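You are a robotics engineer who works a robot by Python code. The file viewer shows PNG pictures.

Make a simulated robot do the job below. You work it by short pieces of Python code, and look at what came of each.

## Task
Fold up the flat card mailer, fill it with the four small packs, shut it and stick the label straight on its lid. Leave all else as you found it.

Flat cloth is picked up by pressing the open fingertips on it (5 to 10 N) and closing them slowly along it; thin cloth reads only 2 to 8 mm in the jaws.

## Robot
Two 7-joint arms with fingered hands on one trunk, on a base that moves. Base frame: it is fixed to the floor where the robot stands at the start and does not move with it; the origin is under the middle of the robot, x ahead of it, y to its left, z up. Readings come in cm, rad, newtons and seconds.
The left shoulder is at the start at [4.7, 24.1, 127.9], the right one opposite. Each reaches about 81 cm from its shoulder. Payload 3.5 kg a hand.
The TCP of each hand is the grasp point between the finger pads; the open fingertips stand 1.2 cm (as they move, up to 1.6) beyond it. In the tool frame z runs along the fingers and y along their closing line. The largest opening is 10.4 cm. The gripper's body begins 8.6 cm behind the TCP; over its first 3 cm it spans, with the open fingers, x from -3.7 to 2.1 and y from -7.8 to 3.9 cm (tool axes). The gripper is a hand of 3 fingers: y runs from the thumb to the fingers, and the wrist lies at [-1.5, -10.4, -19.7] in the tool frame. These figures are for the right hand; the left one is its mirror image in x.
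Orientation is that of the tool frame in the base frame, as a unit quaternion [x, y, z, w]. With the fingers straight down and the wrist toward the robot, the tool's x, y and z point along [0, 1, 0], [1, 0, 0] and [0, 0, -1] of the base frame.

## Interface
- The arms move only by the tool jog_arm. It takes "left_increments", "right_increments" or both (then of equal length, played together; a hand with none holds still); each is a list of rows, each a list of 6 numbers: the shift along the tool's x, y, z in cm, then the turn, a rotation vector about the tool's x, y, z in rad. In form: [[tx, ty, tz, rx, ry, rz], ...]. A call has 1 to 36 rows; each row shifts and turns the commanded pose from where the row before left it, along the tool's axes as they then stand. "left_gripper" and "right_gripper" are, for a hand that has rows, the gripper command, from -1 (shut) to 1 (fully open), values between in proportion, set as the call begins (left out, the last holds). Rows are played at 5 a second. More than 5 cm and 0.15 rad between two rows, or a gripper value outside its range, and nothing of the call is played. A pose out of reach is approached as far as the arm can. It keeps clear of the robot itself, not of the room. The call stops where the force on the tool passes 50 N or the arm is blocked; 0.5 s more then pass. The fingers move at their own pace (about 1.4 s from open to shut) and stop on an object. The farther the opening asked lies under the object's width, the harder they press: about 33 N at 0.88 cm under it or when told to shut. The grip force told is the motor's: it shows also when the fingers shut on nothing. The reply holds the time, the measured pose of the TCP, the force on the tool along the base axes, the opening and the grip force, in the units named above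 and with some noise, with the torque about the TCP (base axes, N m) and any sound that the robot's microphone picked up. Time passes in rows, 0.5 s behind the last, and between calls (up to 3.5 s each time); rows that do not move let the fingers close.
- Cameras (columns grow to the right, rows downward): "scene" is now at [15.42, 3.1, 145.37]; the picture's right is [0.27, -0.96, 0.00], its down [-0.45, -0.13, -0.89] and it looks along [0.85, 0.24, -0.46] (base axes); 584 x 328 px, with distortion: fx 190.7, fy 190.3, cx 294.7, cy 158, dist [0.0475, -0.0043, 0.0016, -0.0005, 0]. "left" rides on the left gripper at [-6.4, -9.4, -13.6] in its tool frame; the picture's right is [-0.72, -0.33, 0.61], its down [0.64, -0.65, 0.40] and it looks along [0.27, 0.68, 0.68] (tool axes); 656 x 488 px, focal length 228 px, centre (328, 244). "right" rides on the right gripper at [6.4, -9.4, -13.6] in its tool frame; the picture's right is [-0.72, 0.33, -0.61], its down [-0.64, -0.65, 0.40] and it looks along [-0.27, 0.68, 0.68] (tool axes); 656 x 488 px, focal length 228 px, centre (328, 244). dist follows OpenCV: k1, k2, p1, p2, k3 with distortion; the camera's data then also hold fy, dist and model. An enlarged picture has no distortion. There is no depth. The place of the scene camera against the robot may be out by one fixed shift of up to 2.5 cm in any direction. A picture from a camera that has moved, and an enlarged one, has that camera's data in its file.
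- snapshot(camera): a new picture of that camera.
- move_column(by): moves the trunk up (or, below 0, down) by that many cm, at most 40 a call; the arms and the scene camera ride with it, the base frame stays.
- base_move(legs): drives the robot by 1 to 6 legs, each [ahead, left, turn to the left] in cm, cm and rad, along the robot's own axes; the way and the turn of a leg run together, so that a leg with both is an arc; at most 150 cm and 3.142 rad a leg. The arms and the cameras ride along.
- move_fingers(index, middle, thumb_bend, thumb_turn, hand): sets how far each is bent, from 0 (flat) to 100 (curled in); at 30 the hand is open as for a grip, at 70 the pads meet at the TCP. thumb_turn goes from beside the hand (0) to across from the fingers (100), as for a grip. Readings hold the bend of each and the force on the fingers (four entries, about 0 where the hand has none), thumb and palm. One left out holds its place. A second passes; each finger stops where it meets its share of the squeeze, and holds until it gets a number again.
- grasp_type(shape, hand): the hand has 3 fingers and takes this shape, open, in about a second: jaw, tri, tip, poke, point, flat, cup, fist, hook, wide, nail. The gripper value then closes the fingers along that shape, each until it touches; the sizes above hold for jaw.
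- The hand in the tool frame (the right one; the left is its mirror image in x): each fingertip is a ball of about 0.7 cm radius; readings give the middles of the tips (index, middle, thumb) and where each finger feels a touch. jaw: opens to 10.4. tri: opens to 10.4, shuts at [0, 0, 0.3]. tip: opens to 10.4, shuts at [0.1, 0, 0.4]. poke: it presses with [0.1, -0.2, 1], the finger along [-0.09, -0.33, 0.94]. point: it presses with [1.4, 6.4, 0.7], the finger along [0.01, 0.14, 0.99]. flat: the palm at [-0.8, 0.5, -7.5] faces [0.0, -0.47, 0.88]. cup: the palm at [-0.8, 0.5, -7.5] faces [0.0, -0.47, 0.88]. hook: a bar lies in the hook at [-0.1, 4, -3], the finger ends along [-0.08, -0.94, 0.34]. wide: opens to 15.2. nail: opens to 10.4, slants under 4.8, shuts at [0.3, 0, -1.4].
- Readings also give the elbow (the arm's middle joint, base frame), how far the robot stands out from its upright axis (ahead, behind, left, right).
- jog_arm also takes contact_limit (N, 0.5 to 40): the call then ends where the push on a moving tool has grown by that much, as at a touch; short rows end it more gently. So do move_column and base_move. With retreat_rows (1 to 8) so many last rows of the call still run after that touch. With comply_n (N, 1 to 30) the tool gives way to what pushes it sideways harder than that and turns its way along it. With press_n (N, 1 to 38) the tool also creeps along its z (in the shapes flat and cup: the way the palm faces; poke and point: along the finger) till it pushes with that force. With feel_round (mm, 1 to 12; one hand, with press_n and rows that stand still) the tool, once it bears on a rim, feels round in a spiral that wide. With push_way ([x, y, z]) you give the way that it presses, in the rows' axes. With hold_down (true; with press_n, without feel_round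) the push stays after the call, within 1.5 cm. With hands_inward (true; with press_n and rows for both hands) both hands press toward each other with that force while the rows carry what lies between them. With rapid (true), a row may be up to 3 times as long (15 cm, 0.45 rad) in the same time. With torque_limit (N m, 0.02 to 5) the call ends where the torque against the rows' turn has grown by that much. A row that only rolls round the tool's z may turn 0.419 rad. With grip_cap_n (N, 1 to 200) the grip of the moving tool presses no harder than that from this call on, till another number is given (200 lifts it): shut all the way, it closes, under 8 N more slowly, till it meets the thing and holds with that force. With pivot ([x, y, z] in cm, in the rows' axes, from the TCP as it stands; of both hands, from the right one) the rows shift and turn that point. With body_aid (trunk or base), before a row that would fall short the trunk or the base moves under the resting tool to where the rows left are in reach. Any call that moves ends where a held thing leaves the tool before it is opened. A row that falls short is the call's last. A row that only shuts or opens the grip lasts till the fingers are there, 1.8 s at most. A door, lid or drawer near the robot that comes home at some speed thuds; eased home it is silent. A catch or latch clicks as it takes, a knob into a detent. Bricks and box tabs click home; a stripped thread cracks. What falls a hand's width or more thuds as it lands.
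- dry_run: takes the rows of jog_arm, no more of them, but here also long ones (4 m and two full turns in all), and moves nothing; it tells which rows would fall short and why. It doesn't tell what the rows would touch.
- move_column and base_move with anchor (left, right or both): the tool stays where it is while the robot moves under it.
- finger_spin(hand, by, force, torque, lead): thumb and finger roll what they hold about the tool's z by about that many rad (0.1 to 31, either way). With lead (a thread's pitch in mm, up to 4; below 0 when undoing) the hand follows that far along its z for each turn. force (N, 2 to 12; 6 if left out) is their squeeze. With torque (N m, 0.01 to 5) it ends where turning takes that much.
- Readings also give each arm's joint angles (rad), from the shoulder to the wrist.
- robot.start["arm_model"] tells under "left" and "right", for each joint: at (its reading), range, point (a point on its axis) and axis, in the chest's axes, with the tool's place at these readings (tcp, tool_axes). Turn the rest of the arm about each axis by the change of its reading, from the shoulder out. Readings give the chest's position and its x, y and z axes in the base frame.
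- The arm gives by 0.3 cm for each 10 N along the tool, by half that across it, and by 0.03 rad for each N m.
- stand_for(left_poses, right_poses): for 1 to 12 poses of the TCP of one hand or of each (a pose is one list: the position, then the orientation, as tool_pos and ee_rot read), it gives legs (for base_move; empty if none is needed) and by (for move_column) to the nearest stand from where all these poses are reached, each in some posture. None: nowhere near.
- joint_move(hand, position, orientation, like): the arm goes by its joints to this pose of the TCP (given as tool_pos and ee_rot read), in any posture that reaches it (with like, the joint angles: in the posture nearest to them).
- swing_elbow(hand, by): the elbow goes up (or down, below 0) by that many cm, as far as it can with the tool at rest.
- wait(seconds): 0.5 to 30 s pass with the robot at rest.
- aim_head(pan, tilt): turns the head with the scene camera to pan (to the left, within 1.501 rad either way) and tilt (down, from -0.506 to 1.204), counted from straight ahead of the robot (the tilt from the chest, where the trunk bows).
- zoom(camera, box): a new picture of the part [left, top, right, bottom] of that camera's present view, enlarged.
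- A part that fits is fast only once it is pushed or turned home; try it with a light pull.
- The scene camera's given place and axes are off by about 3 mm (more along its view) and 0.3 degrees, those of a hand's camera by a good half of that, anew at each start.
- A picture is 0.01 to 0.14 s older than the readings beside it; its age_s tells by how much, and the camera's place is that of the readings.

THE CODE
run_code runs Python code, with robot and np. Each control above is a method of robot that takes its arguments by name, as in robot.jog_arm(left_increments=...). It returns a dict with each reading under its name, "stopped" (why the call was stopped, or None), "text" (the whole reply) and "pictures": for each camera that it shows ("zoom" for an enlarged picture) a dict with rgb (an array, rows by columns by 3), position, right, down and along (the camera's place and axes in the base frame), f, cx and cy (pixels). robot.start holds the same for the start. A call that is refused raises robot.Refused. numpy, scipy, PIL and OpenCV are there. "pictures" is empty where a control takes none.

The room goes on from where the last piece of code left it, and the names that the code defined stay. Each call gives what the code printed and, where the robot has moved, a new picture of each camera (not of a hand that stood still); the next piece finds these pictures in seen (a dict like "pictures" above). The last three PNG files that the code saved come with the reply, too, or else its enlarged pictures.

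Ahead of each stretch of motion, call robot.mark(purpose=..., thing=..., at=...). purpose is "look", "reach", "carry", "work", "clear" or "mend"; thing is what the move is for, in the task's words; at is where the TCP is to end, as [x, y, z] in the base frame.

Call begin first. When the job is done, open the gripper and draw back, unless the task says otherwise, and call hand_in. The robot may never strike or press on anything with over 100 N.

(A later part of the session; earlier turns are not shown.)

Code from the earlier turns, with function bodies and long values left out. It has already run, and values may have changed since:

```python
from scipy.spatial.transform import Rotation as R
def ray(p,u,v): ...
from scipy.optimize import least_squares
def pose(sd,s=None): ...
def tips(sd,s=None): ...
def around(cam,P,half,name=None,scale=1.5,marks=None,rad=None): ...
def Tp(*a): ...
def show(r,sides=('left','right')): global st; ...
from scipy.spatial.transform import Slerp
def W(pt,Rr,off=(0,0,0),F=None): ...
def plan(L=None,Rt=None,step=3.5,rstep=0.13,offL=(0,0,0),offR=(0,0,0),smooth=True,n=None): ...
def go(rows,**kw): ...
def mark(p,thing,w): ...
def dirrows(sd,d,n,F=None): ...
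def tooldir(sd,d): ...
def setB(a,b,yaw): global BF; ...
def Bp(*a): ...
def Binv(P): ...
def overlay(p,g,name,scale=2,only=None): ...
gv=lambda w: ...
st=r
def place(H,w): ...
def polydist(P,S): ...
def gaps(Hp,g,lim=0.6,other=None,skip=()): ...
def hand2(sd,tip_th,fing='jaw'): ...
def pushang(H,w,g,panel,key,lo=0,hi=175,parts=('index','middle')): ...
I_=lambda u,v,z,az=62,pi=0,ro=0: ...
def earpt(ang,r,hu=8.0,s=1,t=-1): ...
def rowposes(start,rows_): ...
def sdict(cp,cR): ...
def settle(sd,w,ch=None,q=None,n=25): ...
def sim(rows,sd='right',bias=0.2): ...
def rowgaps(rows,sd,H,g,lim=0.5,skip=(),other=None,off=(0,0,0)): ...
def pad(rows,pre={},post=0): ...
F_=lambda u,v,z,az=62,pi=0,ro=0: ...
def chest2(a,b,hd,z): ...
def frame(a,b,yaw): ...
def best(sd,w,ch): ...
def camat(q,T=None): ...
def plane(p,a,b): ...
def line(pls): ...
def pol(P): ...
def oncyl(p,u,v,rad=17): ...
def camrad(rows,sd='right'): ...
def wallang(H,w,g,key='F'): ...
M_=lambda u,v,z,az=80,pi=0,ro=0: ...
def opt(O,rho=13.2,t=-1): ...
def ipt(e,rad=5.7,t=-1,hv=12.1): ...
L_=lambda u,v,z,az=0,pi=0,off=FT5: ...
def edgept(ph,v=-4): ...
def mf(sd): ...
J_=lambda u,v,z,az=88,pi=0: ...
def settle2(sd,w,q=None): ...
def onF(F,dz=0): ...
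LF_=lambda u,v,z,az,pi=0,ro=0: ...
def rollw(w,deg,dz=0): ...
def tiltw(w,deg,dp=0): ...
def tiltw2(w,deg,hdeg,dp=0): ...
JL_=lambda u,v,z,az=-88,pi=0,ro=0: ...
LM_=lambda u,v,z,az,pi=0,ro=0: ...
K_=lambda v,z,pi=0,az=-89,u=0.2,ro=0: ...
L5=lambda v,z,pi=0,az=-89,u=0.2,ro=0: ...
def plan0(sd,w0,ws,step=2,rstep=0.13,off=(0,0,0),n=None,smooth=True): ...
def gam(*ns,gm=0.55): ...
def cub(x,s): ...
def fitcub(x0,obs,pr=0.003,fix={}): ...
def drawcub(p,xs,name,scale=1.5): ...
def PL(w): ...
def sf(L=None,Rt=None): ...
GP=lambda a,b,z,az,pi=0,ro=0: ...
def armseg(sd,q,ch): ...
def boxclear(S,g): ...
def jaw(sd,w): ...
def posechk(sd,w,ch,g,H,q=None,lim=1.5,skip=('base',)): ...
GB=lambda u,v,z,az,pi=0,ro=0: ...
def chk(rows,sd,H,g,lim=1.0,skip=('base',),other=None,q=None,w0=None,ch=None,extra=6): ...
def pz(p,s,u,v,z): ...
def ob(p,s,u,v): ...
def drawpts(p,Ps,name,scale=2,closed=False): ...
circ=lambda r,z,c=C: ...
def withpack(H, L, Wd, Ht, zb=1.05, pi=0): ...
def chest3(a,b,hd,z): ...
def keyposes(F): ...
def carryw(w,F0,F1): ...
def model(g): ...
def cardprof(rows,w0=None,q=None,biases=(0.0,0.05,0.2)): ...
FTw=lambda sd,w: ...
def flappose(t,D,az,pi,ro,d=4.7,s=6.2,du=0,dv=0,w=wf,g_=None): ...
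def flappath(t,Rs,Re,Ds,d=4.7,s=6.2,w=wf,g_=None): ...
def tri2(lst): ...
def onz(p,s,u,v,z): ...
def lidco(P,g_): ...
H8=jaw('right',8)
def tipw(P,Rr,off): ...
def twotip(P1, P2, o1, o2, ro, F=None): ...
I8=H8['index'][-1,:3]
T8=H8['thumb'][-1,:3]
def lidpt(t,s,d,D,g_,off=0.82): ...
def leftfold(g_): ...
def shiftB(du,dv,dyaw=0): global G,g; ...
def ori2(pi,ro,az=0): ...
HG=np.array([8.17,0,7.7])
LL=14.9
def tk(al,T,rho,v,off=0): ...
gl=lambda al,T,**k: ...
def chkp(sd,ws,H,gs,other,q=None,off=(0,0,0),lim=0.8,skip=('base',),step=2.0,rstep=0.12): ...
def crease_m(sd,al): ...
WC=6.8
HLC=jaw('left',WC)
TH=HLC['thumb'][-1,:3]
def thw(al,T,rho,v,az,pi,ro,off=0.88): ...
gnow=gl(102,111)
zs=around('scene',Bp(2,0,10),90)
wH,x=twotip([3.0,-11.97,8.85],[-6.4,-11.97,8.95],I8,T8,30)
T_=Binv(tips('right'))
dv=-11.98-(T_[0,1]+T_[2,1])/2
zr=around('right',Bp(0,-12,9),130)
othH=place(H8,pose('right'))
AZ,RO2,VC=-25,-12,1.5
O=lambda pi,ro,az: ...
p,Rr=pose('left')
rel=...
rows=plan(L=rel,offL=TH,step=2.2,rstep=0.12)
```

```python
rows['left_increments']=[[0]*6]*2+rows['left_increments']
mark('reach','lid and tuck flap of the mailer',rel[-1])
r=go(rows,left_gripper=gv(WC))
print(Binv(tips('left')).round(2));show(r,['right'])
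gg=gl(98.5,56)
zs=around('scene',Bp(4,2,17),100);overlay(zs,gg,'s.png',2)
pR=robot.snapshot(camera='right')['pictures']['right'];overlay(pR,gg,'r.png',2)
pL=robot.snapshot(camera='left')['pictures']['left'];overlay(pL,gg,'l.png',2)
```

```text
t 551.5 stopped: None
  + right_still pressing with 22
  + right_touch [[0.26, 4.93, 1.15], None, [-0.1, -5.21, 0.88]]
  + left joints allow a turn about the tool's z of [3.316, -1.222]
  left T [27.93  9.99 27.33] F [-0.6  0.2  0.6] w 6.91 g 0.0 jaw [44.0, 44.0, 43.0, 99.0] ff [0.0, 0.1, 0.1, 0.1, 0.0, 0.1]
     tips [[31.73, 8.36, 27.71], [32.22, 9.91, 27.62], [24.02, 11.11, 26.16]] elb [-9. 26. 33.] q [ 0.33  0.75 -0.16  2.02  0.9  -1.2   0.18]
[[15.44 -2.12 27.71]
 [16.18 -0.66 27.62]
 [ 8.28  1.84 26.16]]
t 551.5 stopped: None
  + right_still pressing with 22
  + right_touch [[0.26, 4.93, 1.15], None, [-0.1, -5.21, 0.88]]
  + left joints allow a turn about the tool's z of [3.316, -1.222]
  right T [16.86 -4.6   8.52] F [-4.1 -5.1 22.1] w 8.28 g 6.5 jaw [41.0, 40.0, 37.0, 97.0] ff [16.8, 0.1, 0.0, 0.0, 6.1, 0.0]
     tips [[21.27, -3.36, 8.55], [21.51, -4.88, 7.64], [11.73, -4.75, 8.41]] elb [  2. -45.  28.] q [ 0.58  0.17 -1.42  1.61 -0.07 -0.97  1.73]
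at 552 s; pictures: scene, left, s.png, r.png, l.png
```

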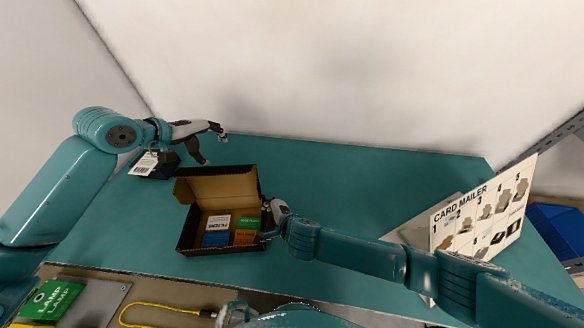

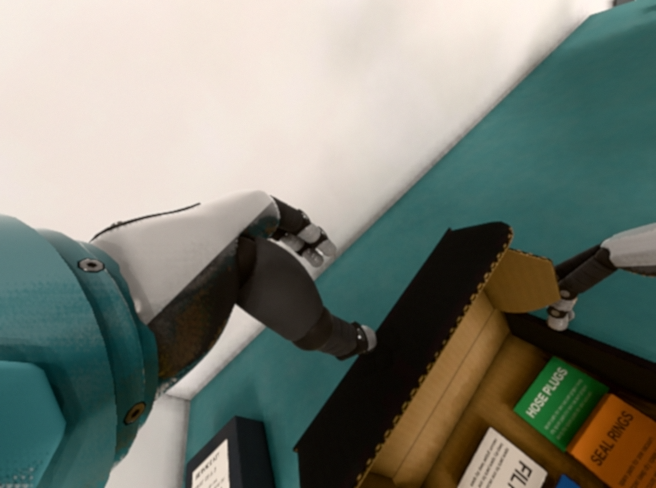

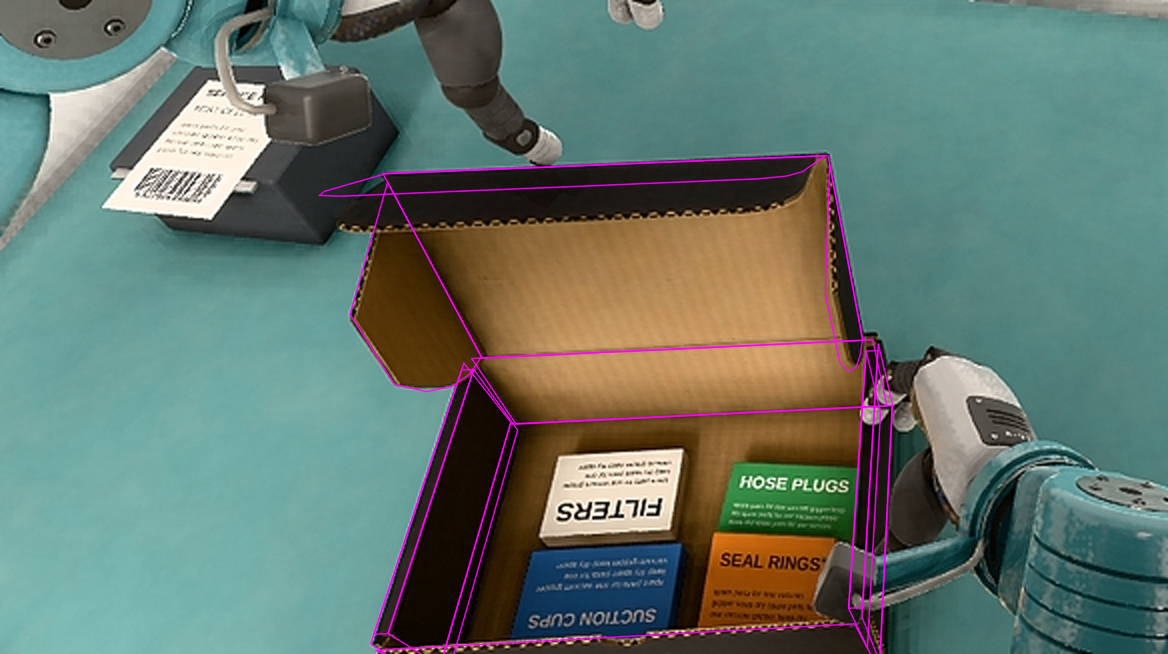

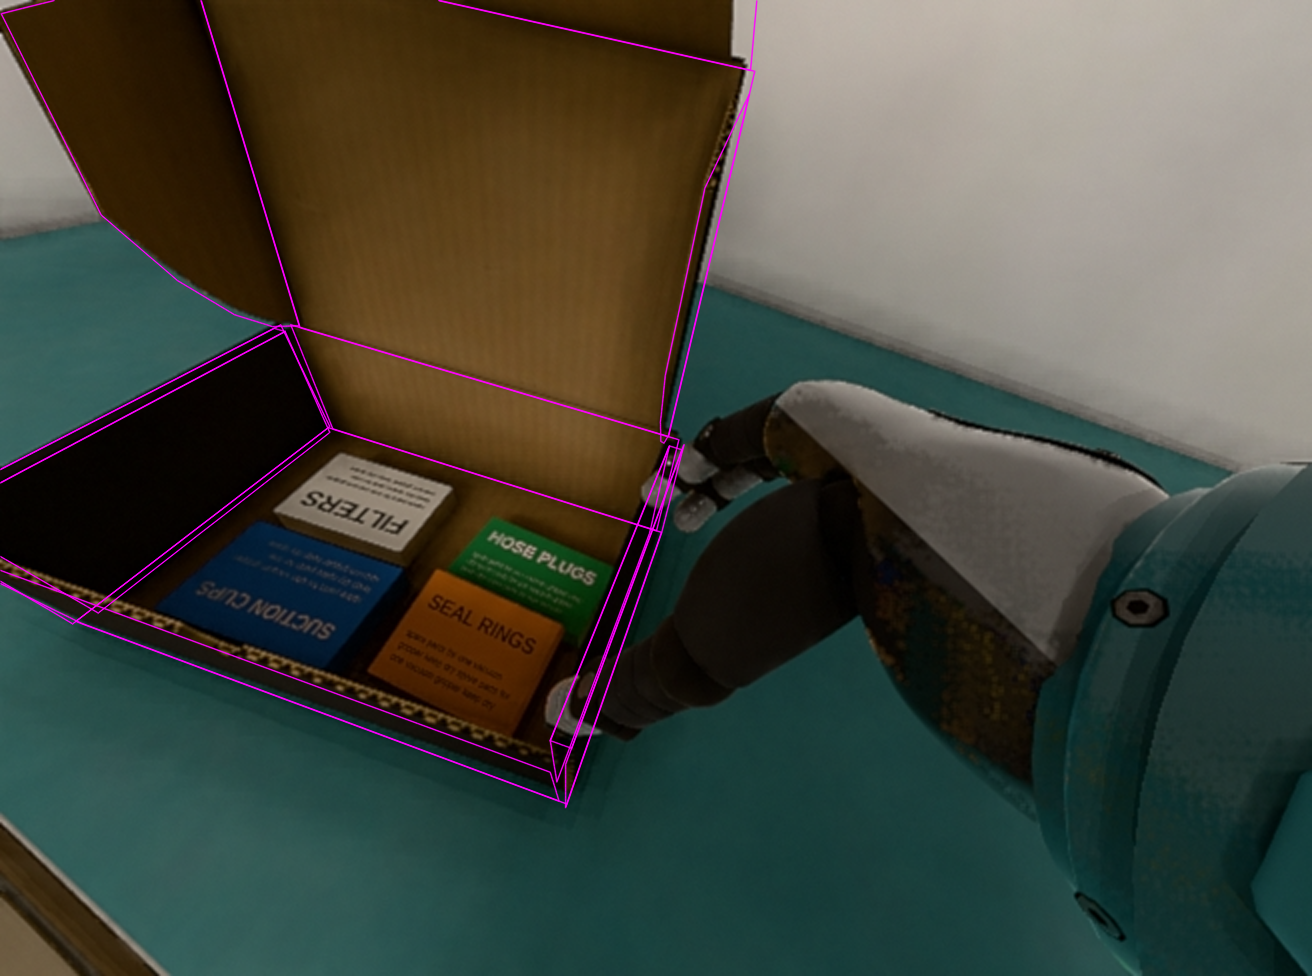

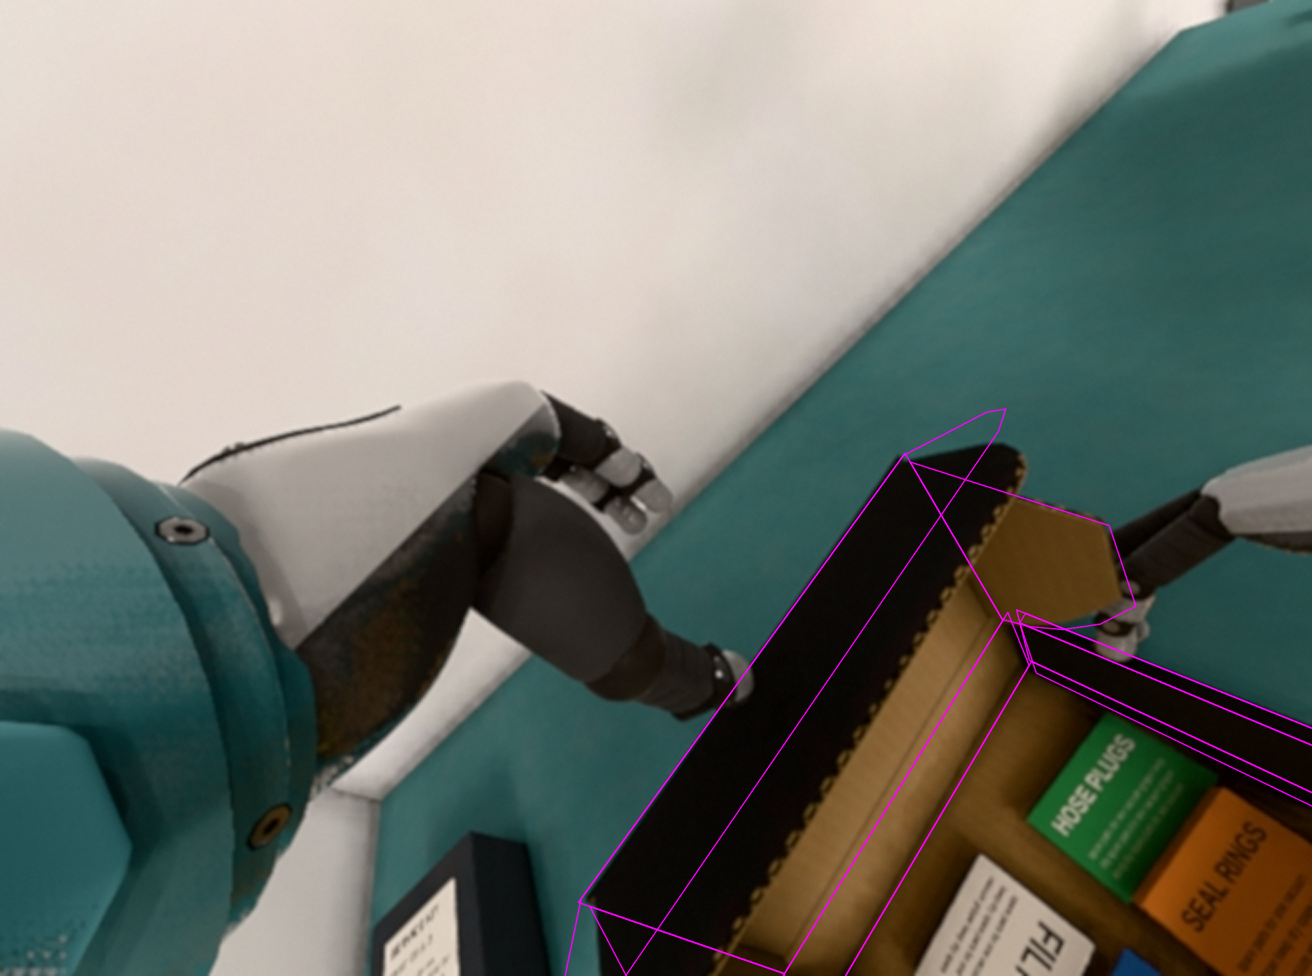

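```python
def linedist(p,s,u,v,A,B):
    o,d=ray(p,(u+.5)/s-.5,(v+.5)/s-.5);e=(B-A)/np.linalg.norm(B-A);n=np.cross(d,e);n/=np.linalg.norm(n);return (A-o)@n
def fitlid(obs,x0,TL=7.1):
    def f(x):
        o=[]
        for p,s,kind,u,v in obs:
            rho=TL if kind=='tip' else 0;off=0.1 if kind=='crease_out' else 0
            o.append(linedist(p,s,u,v,Bp(tk(x[0],x[1],rho,-5,off)),Bp(tk(x[0],x[1],rho,5,off))))
        return o
    s=least_squares(f,x0);print('alpha,T',s.x.round(1),s.fun.round(2));return s.x
fitlid([(zs,2,'tip',420,227),(zs,2,'tip',720,211),(zs,2,'crease_out',600,162),(pL,2,'tip',857,723),(pL,2,'tip',975,560),(pL,2,'crease_out',810,577),(pL,2,'crease_out',650,802),(pR,2,'crease',600,35)],[98,75])
seq=[(97,76,4.6,1.05,7),(85,79,4.6,1.0,4),(70,81,4.6,0.92,1),(56,85,4.5,0.88,2),(45,93,4.4,0.86,7),(38,102,4.3,0.86,12),(33,105,4.2,0.86,14),(26,104,4.1,0.86,16),(20,102,4.0,0.86,17)]
ws=[thw(a,T,rho,VC,AZ,pi,RO2,off) for a,T,rho,off,pi in seq]
q=chkp('left',[pose('left')]+ws,HLC,[gl(a,T) for a,T,_,_,_ in seq],othH,off=TH,lim=0.7)
for a,T,_,_,_ in seq: print(a,[x for x in gaps(othH,gl(a,T,DR=87),0.4) if x[1] in('DR','lid','tuck')],Binv(Tp(model(gl(a,T))['tuck'][3])).round(1))
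```

```text
alpha,T [98.5 68. ] [ 0.13 -0.01 -0.01 -0.18  0.04 -0.03  0.09 -0.02]
  rows 13 margin 0.21 err 0.00 end [-0.52  0.78 -0.19  2.14  0.24 -0.36  0.39] elbow [-27.  25.  34.]
     [ 9.7 -0.2 26.2] [('thumb', 'tuck', 0.3)]
     [ 6.1 -0.2 24.9] [('thumb', 'tuck', 0.2)]
     [ 2.1 -0.2 22.4] [('thumb', 'tuck', 0.2)]
     [-0.8 -0.2 19.4] [('thumb', 'tuck', 0.1)]
     [-2.3 -0.2 16.6] [('thumb', 'tuck', 0.1)]
     [-2.7 -0.2 14.8] [('thumb', 'tuck', 0.1)]
     [-2.9 -0.2 13.6] [('thumb', 'tuck', 0.1)]
     [-3.4 -0.2 12. ] [('thumb', 'tuck', 0.1), ('index', 'lid', 0.4), ('middle', 'lid', 0.6)]
     [-3.8 -0.2 10.6] [('thumb', 'tuck', 0.1), ('index', 'lid', 0.1), ('middle', 'lid', 0.2)]
97 [] [ 3.3 -9.3 25. ]
85 [] [-0.2 -9.2 23.3]
70 [('index', 'DR', -0.2)] [-3.9 -9.3 20.3]
56 [('index', 'DR', -0.2)] [-6.4 -9.2 16.6]
45 [('index', 'DR', -0.2)] [-7.1 -9.2 12.9]
38 [('index', 'DR', -0.2)] [-6.7 -9.3 10.5]
33 [('thumb', 'DR', 0.3), ('index', 'DR', -0.2)] [-6.5 -9.2  9. ]
26 [('thumb', 'tuck', 0.4), ('index', 'DR', -0.1)] [-6.7 -9.3  7.3]
20 [('thumb', 'tuck', 0.2), ('index', 'lid', 0.4), ('index', 'DR', -0.1)] [-6.8 -9.2  5.8]
at 552 s; pictures: none, as the robot has not moved
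```

```python
seq=[(97,70,4.6,1.05,7),(85,74,4.6,1.0,4),(73,77,4.6,0.92,0),(62,80,4.55,0.88,0),(53,85,4.5,0.88,3),(45,93,4.4,0.86,7),(38,102,4.3,0.86,12),(33,105,4.2,0.86,14),(26,104,4.1,0.86,16),(20,102,4.0,0.86,17)]
ws=[thw(a,T,rho,VC,AZ,pi,RO2,off) for a,T,rho,off,pi in seq]
rows=plan(L=ws[:4],offL=TH,step=1.2,rstep=0.09)
d=robot.dry_run(**rows)['text'];print(d)
mark('work','lid of the mailer',ws[-1])
r=go(rows,contact_limit=7)
print(Binv(tips('left')).round(2));show(r,['right'])
gg=gl(62,80)
zs=around('scene',Bp(0,0,12),90);overlay(zs,gg,'s.png',2)
pR=robot.snapshot(camera='right')['pictures']['right'];overlay(pR,gg,'r.png',2)
pL=robot.snapshot(camera='left')['pictures']['left'];overlay(pL,gg,'l.png',2)
```

```text
every row is in reach
left fingertips at the last pose, as now bent (base frame): [[88.5, 37.3, 100.9], [89.4, 38.5, 100.6], [82.0, 42.4, 100.2]]
t 556.1 stopped: stopped in row 9 (left hand): the force on the tool changed by as much as was asked; the commanded pose now lies on the row's line, as far along as the tool got
  + left_touch [None, [1.52, 4.16, 1.08], None]
  + right_still pressing with 22
  + right_touch [[0.37, 5.0, 1.12], None, [-0.08, -5.25, 0.92]]
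  + left joints allow a turn about the tool's z of [3.491, -1.047]
  + stopped in row 9 (left hand) the force on the tool changed by as much as was asked; the commanded pose now lies on the row's line, as far along as the tool got
  left T [20.08  8.12 23.89] F [ 0.1 -1.   2.8] w 6.87 g 0.1 jaw [44.0, 44.0, 43.0, 99.0] ff [0.0, 3.4, 0.0, 0.0, 0.1, 0.0]
     tips [[23.9, 6.49, 23.97], [24.38, 8.03, 23.9], [16.09, 9.23, 23.04]] elb [-15.  27.  32.] q [ 0.04  0.81 -0.06  2.24  0.88 -1.19  0.28]
[[ 7.42 -2.7  23.97]
 [ 8.13 -1.25 23.9 ]
 [ 0.14  1.26 23.04]]
t 556.1 stopped: stopped in row 9 (left hand): the force on the tool changed by as much as was asked; the commanded pose now lies on the row's line, as far along as the tool got
  + left_touch [None, [1.52, 4.16, 1.08], None]
  + right_still pressing with 22
  + right_touch [[0.37, 5.0, 1.12], None, [-0.08, -5.25, 0.92]]
  + left joints allow a turn about the tool's z of [3.491, -1.047]
  + stopped in row 9 (left hand) the force on the tool changed by as much as was asked; the commanded pose now lies on the row's line, as far along as the tool got
  right T [16.86 -4.63  8.51] F [-4.6 -4.1 21.9] w 8.32 g 3.2 jaw [40.0, 41.0, 36.0, 97.0] ff [16.2, 0.0, 0.1, 0.1, 7.4, 0.1]
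     tips [[21.21, -3.27, 8.51], [21.36, -4.89, 7.53], [11.85, -4.71, 8.32]] elb [  3. -44.  28.] q [ 0.58  0.17 -1.42  1.61 -0.07 -0.97  1.73]
at 556 s; pictures: scene, left, s.png, r.png, l.png
```

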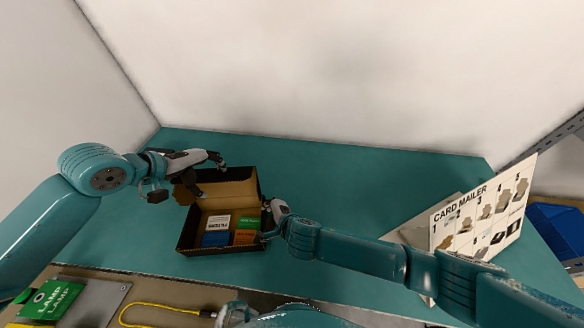

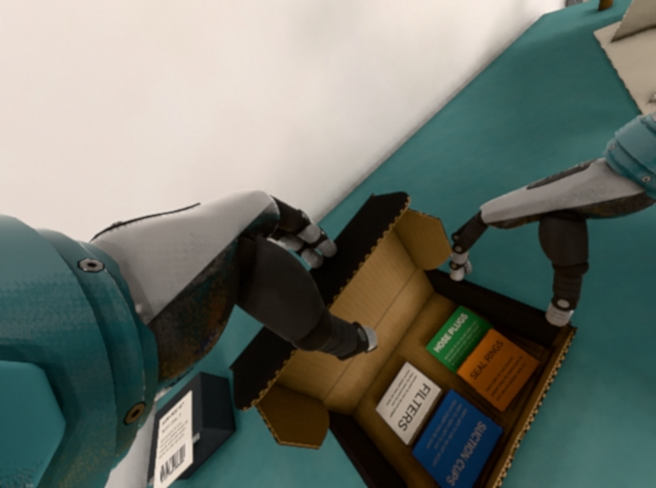

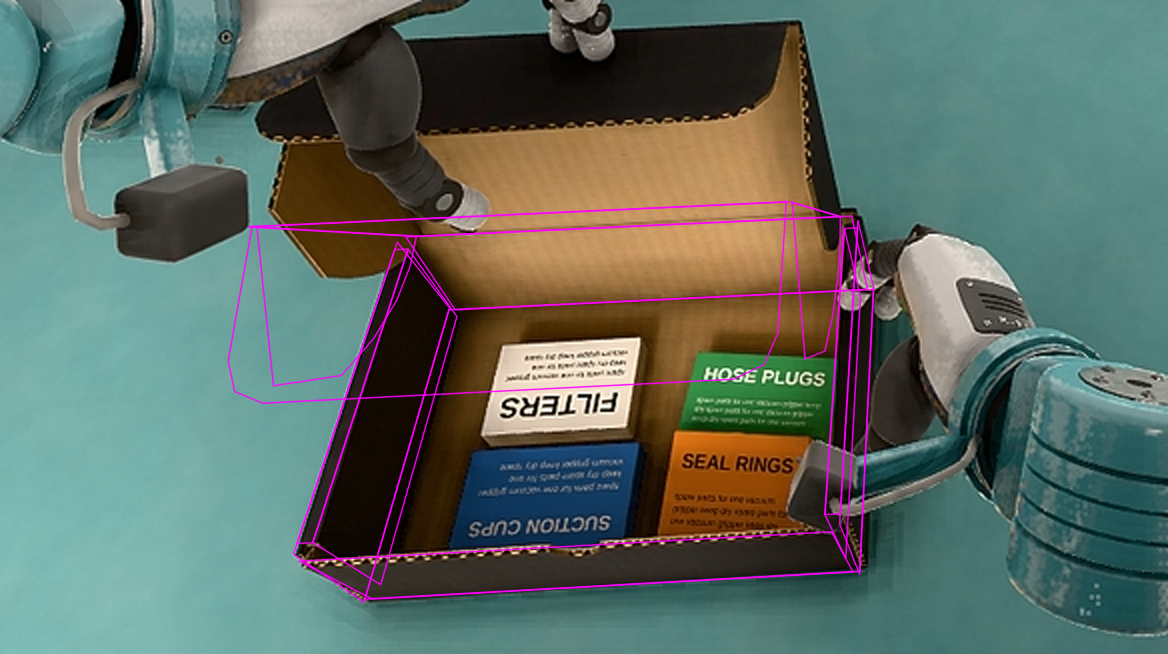

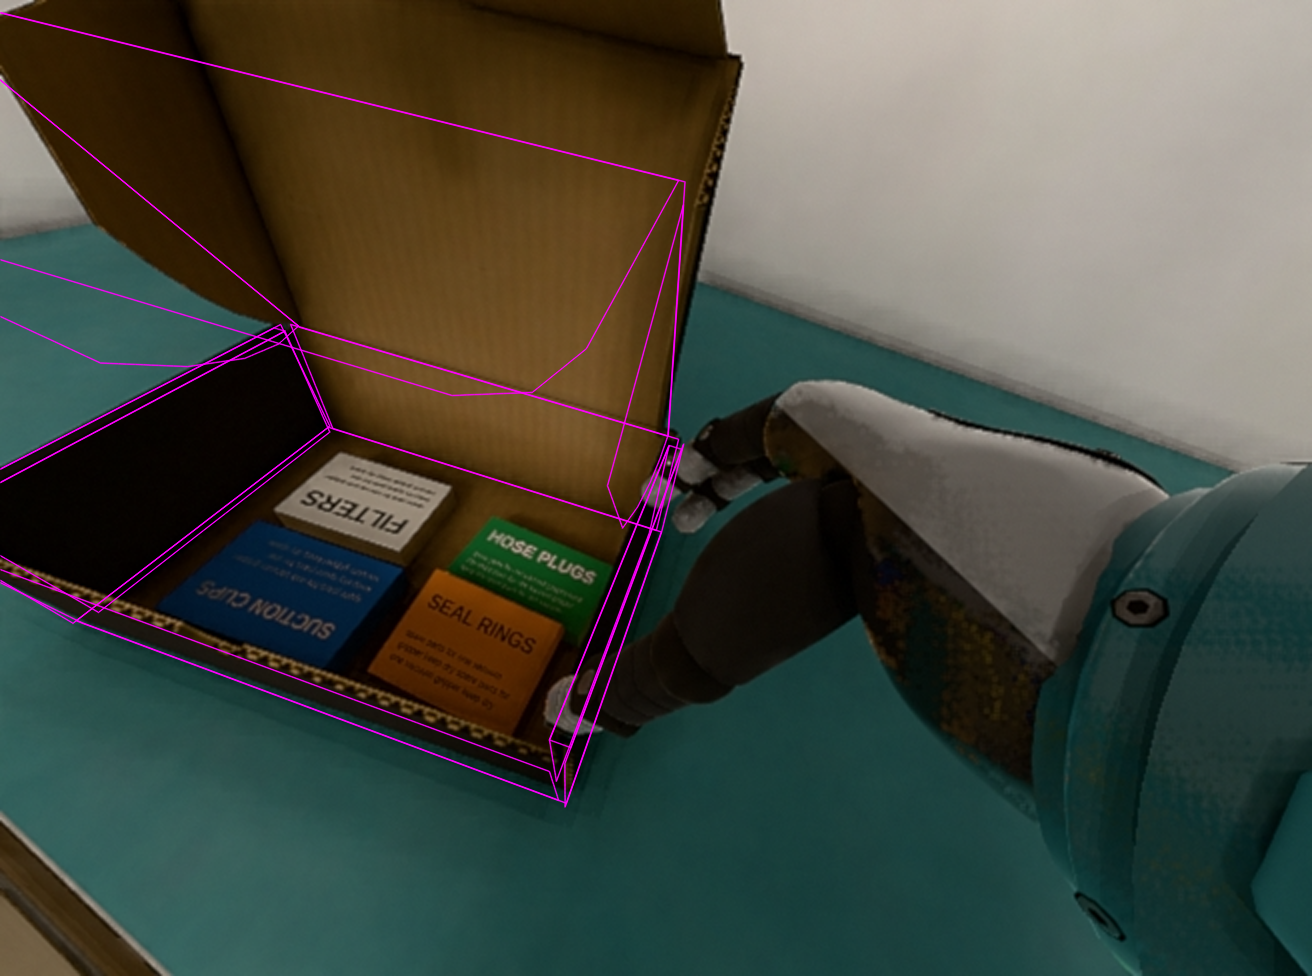

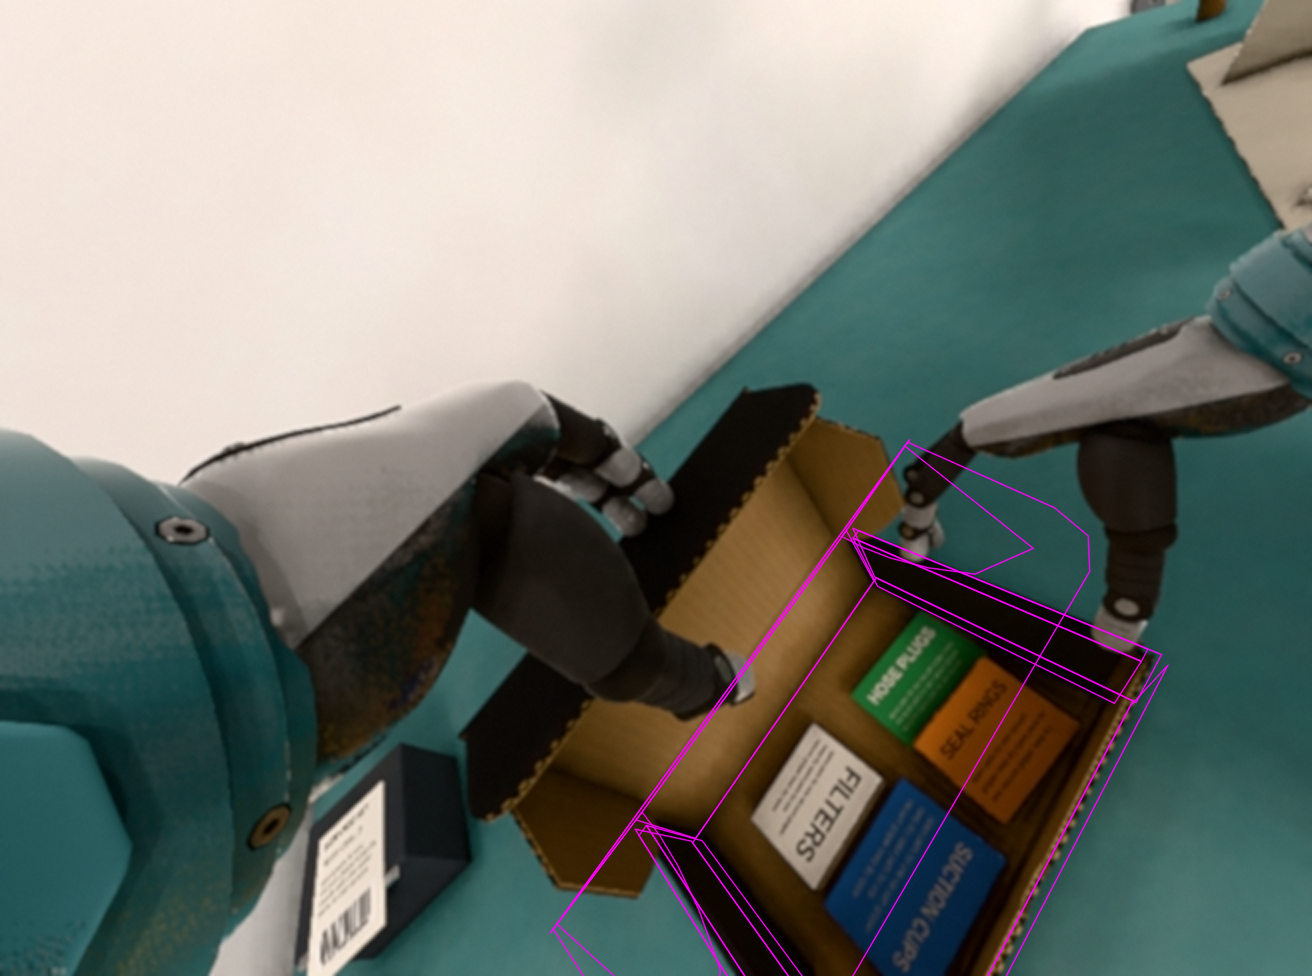

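```python
def lidp(al,s,v,off=0):
    a=np.radians(al);return HG+s*np.array([-np.cos(a),0,np.sin(a)])+off*np.array([np.sin(a),0,np.cos(a)])+[0,v,0]
def mingap(H,w,g_,parts,panel):
    Hp=place(H,w);S=np.vstack([Hp[k] for k in parts]);return (polydist(model(g_)[panel],S[:,:3])-S[:,3]-0.12).min()
def onlid(al,x,pi,w_,v=-1.5,az=AZ,ro=RO2,gap=0.0):
    H=jaw('left',w_);Ft=FTw('left',w_);off=2.5
    for _ in range(6):
        w=W(lidp(al,LL-x,v,off),O(pi,ro,az),Ft,BF);off-=mingap(H,w,gl(al,68),('index','middle'),'lid')-gap
    return W(lidp(al,LL-x,v,off),O(pi,ro,az),Ft,BF)
def thumbT(H,w,al,lo=60):
    # tuck angle at which it first clears the thumb from the inside
    for T in np.arange(125,lo,-1.0):
        if mingap(H,w,gl(al,T),('thumb',),'tuck')<0: return T+1
def thrho(H,w,al,T):
    P=Binv(w[0]+w[1].apply(H['thumb'][-1,:3]));C=tk(al,T,0,P[1]);b=np.radians(al-T);d=P-C
    return round(float(d@[-np.cos(b),0,np.sin(b)]),1),round(float(d@[np.sin(b),0,np.cos(b)]),1)
H10=jaw('left',10.4);F10=FTw('left',10.4)
p,Rr=pose('left')
ph1=[(97,2.4,2),(85,2.5,2),(72,2.7,1),(58,2.9,-2),(44,3.1,-6)]
w1=[onlid(a,x,pi,10.4) for a,x,pi in ph1]
pre=[(p+BF[1].apply([0.9,0,0.8]),Rr),W([12.0,-1.5,23.3],O(2,RO2,AZ),F10,BF),W([11.9,-1.5,20.6],O(2,RO2,AZ),F10,BF)]
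q=chkp('left',[pose('left')]+pre+w1,H10,[gl(98,68)]*3+[gl(a,68) for a,_,_ in ph1],othH,off=F10,lim=1.0)
for w,(a,_,_) in zip(w1,ph1): print(a,Binv(w[0]).round(1),thrho(H10,w,a,68))
for a,x,pi,w_ in ((42,3.1,-3,8),(42,3.1,6,6.5),(41,3.1,14,5.6),(40,3.1,19,5.2),(33,3.3,24,5.2),(26,3.5,28,5.3),(20,3.8,30,5.5),(40,4.2,10,6),(26,4.6,18,6.2),(20,4.8,22,6.4)):
    H=jaw('left',w_);w=onlid(a,x,pi,w_);T=thumbT(H,w,a)
    print((a,x,pi,w_),Binv(w[0]).round(1),T,thrho(H,w,a,T or 68),gaps(place(H,w),gl(a,T or 68),0.5,othH,('base','lid','tuck')))
```

```text
rows 11 margin 0.20 err 0.01 end [-0.29  1.18 -0.22  2.32  0.77 -0.77  0.59] elbow [-20.  33.  41.]
     [ 6.6  0.8 23. ] [('index', 'lid', 1.0), ('index', 'tuck', 1.0)]
     [ 6.5  0.8 20.3] [('thumb', 'tuck', 0.1), ('index', 'lid', -0.1), ('index', 'tuck', -0.1)]
     [ 6.6  0.8 19.5] [('thumb', 'tuck', -0.7), ('index', 'lid', 0.0), ('index', 'tuck', 0.0)]
     [ 3.4  0.8 19.9] [('thumb', 'tuck', -0.2), ('index', 'lid', 0.0), ('index', 'tuck', 0.0)]
     [ 0.   0.8 19.5] [('thumb', 'tuck', 0.3), ('index', 'lid', 0.0), ('index', 'tuck', 0.1), ('middle', 'lid', 0.6)]
     [-2.8  0.8 18.5] [('thumb', 'tuck', 0.6), ('index', 'lid', 0.0), ('index', 'tuck', 0.8), ('middle', 'lid', 0.4)]
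     [-5.2  0.8 17. ] [('index', 'lid', 0.0), ('middle', 'lid', 0.2)]
97 [ 6.6  0.8 19.5] (5.7, -7.6)
85 [ 3.4  0.8 19.9] (7.4, -6.0)
72 [ 0.   0.8 19.5] (8.7, -3.8)
58 [-2.8  0.8 18.5] (8.8, -0.9)
44 [-5.2  0.8 17. ] (7.8, 2.2)
(42, 3.1, -3, 8) [-4.4  0.3 16.5] 66.0 (6.0, 0.9) []
(42, 3.1, 6, 6.5) [-3.6 -0.  16. ] 83.0 (5.0, 0.8) []
(41, 3.1, 14, 5.6) [-3.3 -0.2 15.5] 97.0 (4.5, 0.8) []
(40, 3.1, 19, 5.2) [-3.2 -0.3 15.2] 105.0 (4.4, 0.9) []
(33, 3.3, 24, 5.2) [-3.9 -0.3 13.7] 105.0 (4.3, 0.9) []
(26, 3.5, 28, 5.3) [-4.5 -0.3 12.2] 104.0 (4.2, 0.9) []
(20, 3.8, 30, 5.5) [-4.8 -0.2 10.9] 102.0 (4.2, 0.9) []
(40, 4.2, 10, 6) [-2.8 -0.1 14.8] 103.0 (4.5, 0.9) []
(26, 4.6, 18, 6.2) [-4.1 -0.1 12. ] 100.0 (4.3, 0.9) []
(20, 4.8, 22, 6.4) [-4.4 -0.  10.7] 98.0 (4.3, 0.8) []
at 556 s; pictures: none, as the robot has not moved
```

```python
for az in (-25,-15):
  for ph1 in ([(97,1.0,10),(85,1.3,8),(72,1.8,5),(58,2.5,0),(44,3.1,-5)],[(97,0.8,2),(85,1.2,2),(72,1.8,1),(58,2.5,-2),(44,3.1,-5)]):
    w1=[onlid(a,x,pi,10.4,az=az) for a,x,pi in ph1]
    print(az,ph1[0],[round(mingap(H10,w,gl(a,68),('thumb','palm'),'tuck'),1) for w,(a,_,_) in zip(w1,ph1)],[Binv(w[0]+w[1].apply(H10['index'][-1,:3])).round(1).tolist() for w in w1[:2]])
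    q=chkp('left',[pose('left')]+w1,H10,[],othH,off=F10,lim=1.0)
```

```text
-25 (97, 1.0, 10) [np.float64(0.4), np.float64(0.5), np.float64(0.8), np.float64(0.8), np.float64(1.3)] [[11.3, -2.2, 21.4], [8.1, -2.2, 21.6]]
  rows 9 margin 0.18 err 0.01 end [-0.34  1.11 -0.15  2.32  0.77 -0.8   0.52] elbow [-21.  32.  40.]
-25 (97, 0.8, 2) [np.float64(0.7), np.float64(0.8), np.float64(0.9), np.float64(0.8), np.float64(1.3)] [[11.0, -2.2, 21.7], [7.9, -2.2, 21.7]]
  rows 9 margin 0.19 err 0.01 end [-0.34  1.12 -0.16  2.32  0.77 -0.79  0.54] elbow [-21.  32.  40.]
-15 (97, 1.0, 10) [np.float64(1.1), np.float64(1.3), np.float64(1.6), np.float64(1.6), np.float64(2.1)] [[11.3, -2.3, 21.5], [8.1, -2.3, 21.6]]
  rows 9 margin 0.11 err 0.01 end [-0.32  0.95 -0.14  2.39  0.6  -1.03  0.68] elbow [-22.  29.  36.]
-15 (97, 0.8, 2) [np.float64(1.5), np.float64(1.6), np.float64(1.8), np.float64(1.6), np.float64(2.1)] [[11.0, -2.3, 21.8], [8.0, -2.3, 21.7]]
  rows 9 margin 0.11 err 0.01 end [-0.32  0.98 -0.16  2.39  0.59 -1.01  0.72] elbow [-22.  30.  37.]
at 556 s; pictures: none, as the robot has not moved
```

```python
for az,ro in ((-15,-25),(-12,-33)):
    ph1=[(97,1.4,5),(85,1.6,5),(72,2.1,3),(58,2.8,-1),(44,3.4,-5)]
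    w1=[onlid(a,x,pi,10.4,az=az,ro=ro) for a,x,pi in ph1]
    print(az,ro,[round(mingap(H10,w,gl(a,68),('thumb','palm'),'tuck'),1) for w,(a,_,_) in zip(w1,ph1)],[Binv(w[0]+w[1].apply(H10['index'][-1,:3])).round(1).tolist() for w in w1[:2]])
    q=chkp('left',[pose('left')]+w1,H10,[],othH,off=F10,lim=1.0)
    w2=[]
    for a,x,pi,w_ in ((42,3.6,-3,8),(41,3.8,5,6.3),(40,4.0,12,5.4),(33,4.2,16,5.4),(26,4.4,20,5.4),(19,4.6,25,5.4)):
        H=jaw('left',w_);w=onlid(a,x,pi,w_,az=az,ro=ro);T=thumbT(H,w,a);w2.append(w)
        print('  ',(a,x,pi,w_),Binv(w[0]).round(1),T,thrho(H,w,a,T or 68),gaps(place(H,w),gl(a,T or 68),0.5,othH,('base','lid','tuck')))
    q=chkp('left',w1[-1:]+w2,H10,[],othH,q=q)
```

```text
-15 -25 [np.float64(0.3), np.float64(0.6), np.float64(1.1), np.float64(1.4), np.float64(1.5)] [[11.3, -2.2, 21.3], [8.1, -2.2, 21.5]]
  rows 9 margin 0.23 err 0.01 end [-0.47  0.98 -0.02  2.28  0.85 -0.71  0.57] elbow [-24.  30.  38.]
   (42, 3.6, -3, 8) [-4.2 -0.5 16.1] 69.0 (6.2, 0.9) []
   (41, 3.8, 5, 6.3) [-3.4 -0.7 15.4] 88.0 (5.0, 0.8) []
   (40, 4.0, 12, 5.4) [-2.9 -0.8 14.7] 104.0 (4.7, 0.9) []
   (33, 4.2, 16, 5.4) [-3.6 -0.8 13.4] 104.0 (4.4, 0.9) []
   (26, 4.4, 20, 5.4) [-4.  -0.8 12. ] 103.0 (4.2, 0.8) []
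   (19, 4.6, 25, 5.4) [-4.3 -0.8 10.6] 104.0 (4.0, 0.9) []
  rows 5 margin 0.27 err 0.01 end [-0.59  0.72 -0.17  2.    0.41  0.01  0.34] elbow [-29.  24.  34.]
-12 -33 [np.float64(0.3), np.float64(0.4), np.float64(1.0), np.float64(1.4), np.float64(1.6)] [[11.4, -2.1, 21.4], [8.1, -2.1, 21.6]]
  rows 10 margin 0.28 err 0.01 end [-0.52  0.98  0.    2.23  0.99 -0.58  0.53] elbow [-25.  30.  38.]
   (42, 3.6, -3, 8) [-4.2 -0.7 16.2] 68.0 (6.2, 0.9) []
   (41, 3.8, 5, 6.3) [-3.3 -0.8 15.4] 88.0 (5.0, 0.9) []
   (40, 4.0, 12, 5.4) [-2.9 -0.9 14.8] 104.0 (4.6, 0.9) []
   (33, 4.2, 16, 5.4) [-3.5 -0.9 13.5] 103.0 (4.4, 0.9) []
   (26, 4.4, 20, 5.4) [-4.  -0.9 12.1] 103.0 (4.1, 0.9) []
   (19, 4.6, 25, 5.4) [-4.3 -0.9 10.7] 104.0 (4.0, 0.9) []
  rows 5 margin 0.33 err 0.01 end [-0.53  0.85 -0.3   1.92  0.64  0.19  0.33] elbow [-27.  27.  35.]
at 556 s; pictures: none, as the robot has not moved
```

```python
AZ,RO2=-15,-25
ph1=[(97,1.4,5),(85,1.6,5),(72,2.1,3),(60,2.7,-1),(44,3.4,-5)]
w1=[onlid(a,x,pi,10.4,az=AZ,ro=RO2) for a,x,pi in ph1]
p,Rr=pose('left')
pre=[(p+BF[1].apply([0.8,-0.3,0.9]),Slerp([0,1],R.concatenate([Rr,w1[0][1]]))([0.3])[0]),(w1[0][0]+BF[1].apply([0.3,0,2.5]),w1[0][1]),(w1[0][0]+BF[1].apply([0.5,0,0.4]),w1[0][1])]
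for w in pre: print(gaps(place(H10,w),gl(97.5,68),0.8,othH,('base',)))
rows=plan(L=pre+w1[1:4],offL=F10,step=1.3,rstep=0.09)
rows['left_increments']=dirrows('left',[0,0,0.4],1)+rows['left_increments']
d=robot.dry_run(**rows)['text'];print(d,len(rows['left_increments']))
mark('work','lid of the mailer',w1[3])
if d.startswith('every'):
    r=go(rows,left_gripper=1,contact_limit=10)
    print(Binv(tips('left')).round(2));show(r,['right'])
    gg=gl(60,68)
    zs=around('scene',Bp(0,0,12),90);overlay(zs,gg,'s.png',2)
    pR=robot.snapshot(camera='right')['pictures']['right'];overlay(pR,gg,'r.png',2)
    pL=robot.snapshot(camera='left')['pictures']['left'];overlay(pL,gg,'l.png',2)
```

```text
[]
[]
[('thumb', 'tuck', 0.2), ('index', 'lid', 0.6), ('index', 'tuck', 0.6)]
every row is in reach
left fingertips at the last pose, as now bent (base frame): [[85.6, 38.8, 99.1], [86.2, 40.1, 98.6], [78.2, 42.6, 98.4]] 14
t 563.1 stopped: None
  + left_touch [[-0.57, 5.43, 0.47], None, None]
  + right_still pressing with 22
  + right_touch [[0.46, 5.06, 1.1], None, [-0.15, -5.29, 0.92]]
  + left joints allow a turn about the tool's z of [3.665, -1.222]
  left T [13.1   7.41 19.06] F [1.3 0.2 3.3] w 9.75 g 0.0 jaw [30.0, 30.0, 33.0, 97.0] ff [2.1, 0.3, 0.0, 0.0, 0.0, 0.0]
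     tips [[18.98, 6.35, 19.58], [19.15, 7.77, 18.77], [7.2, 7.72, 18.34]] elb [-25.  24.  32.] q [-0.4   0.7   0.15  2.3   0.92 -0.96  0.3 ]
[[ 2.53 -2.04 19.58]
 [ 2.93 -0.67 18.77]
 [-8.87  1.2  18.34]]
t 563.1 stopped: None
  + left_touch [[-0.57, 5.43, 0.47], None, None]
  + right_still pressing with 22
  + right_touch [[0.46, 5.06, 1.1], None, [-0.15, -5.29, 0.92]]
  + left joints allow a turn about the tool's z of [3.665, -1.222]
  right T [16.82 -4.65  8.48] F [-5.3 -4.5 21.4] w 8.08 g 6.1 jaw [40.0, 42.0, 37.0, 97.0] ff [16.5, 0.1, 0.0, 0.1, 11.3, 0.0]
     tips [[21.31, -3.29, 8.6], [21.13, -4.94, 7.52], [11.79, -4.75, 8.45]] elb [  3. -44.  28.] q [ 0.59  0.17 -1.42  1.61 -0.06 -0.97  1.73]
at 567 s; pictures: scene, left, s.png, r.png, l.png
```

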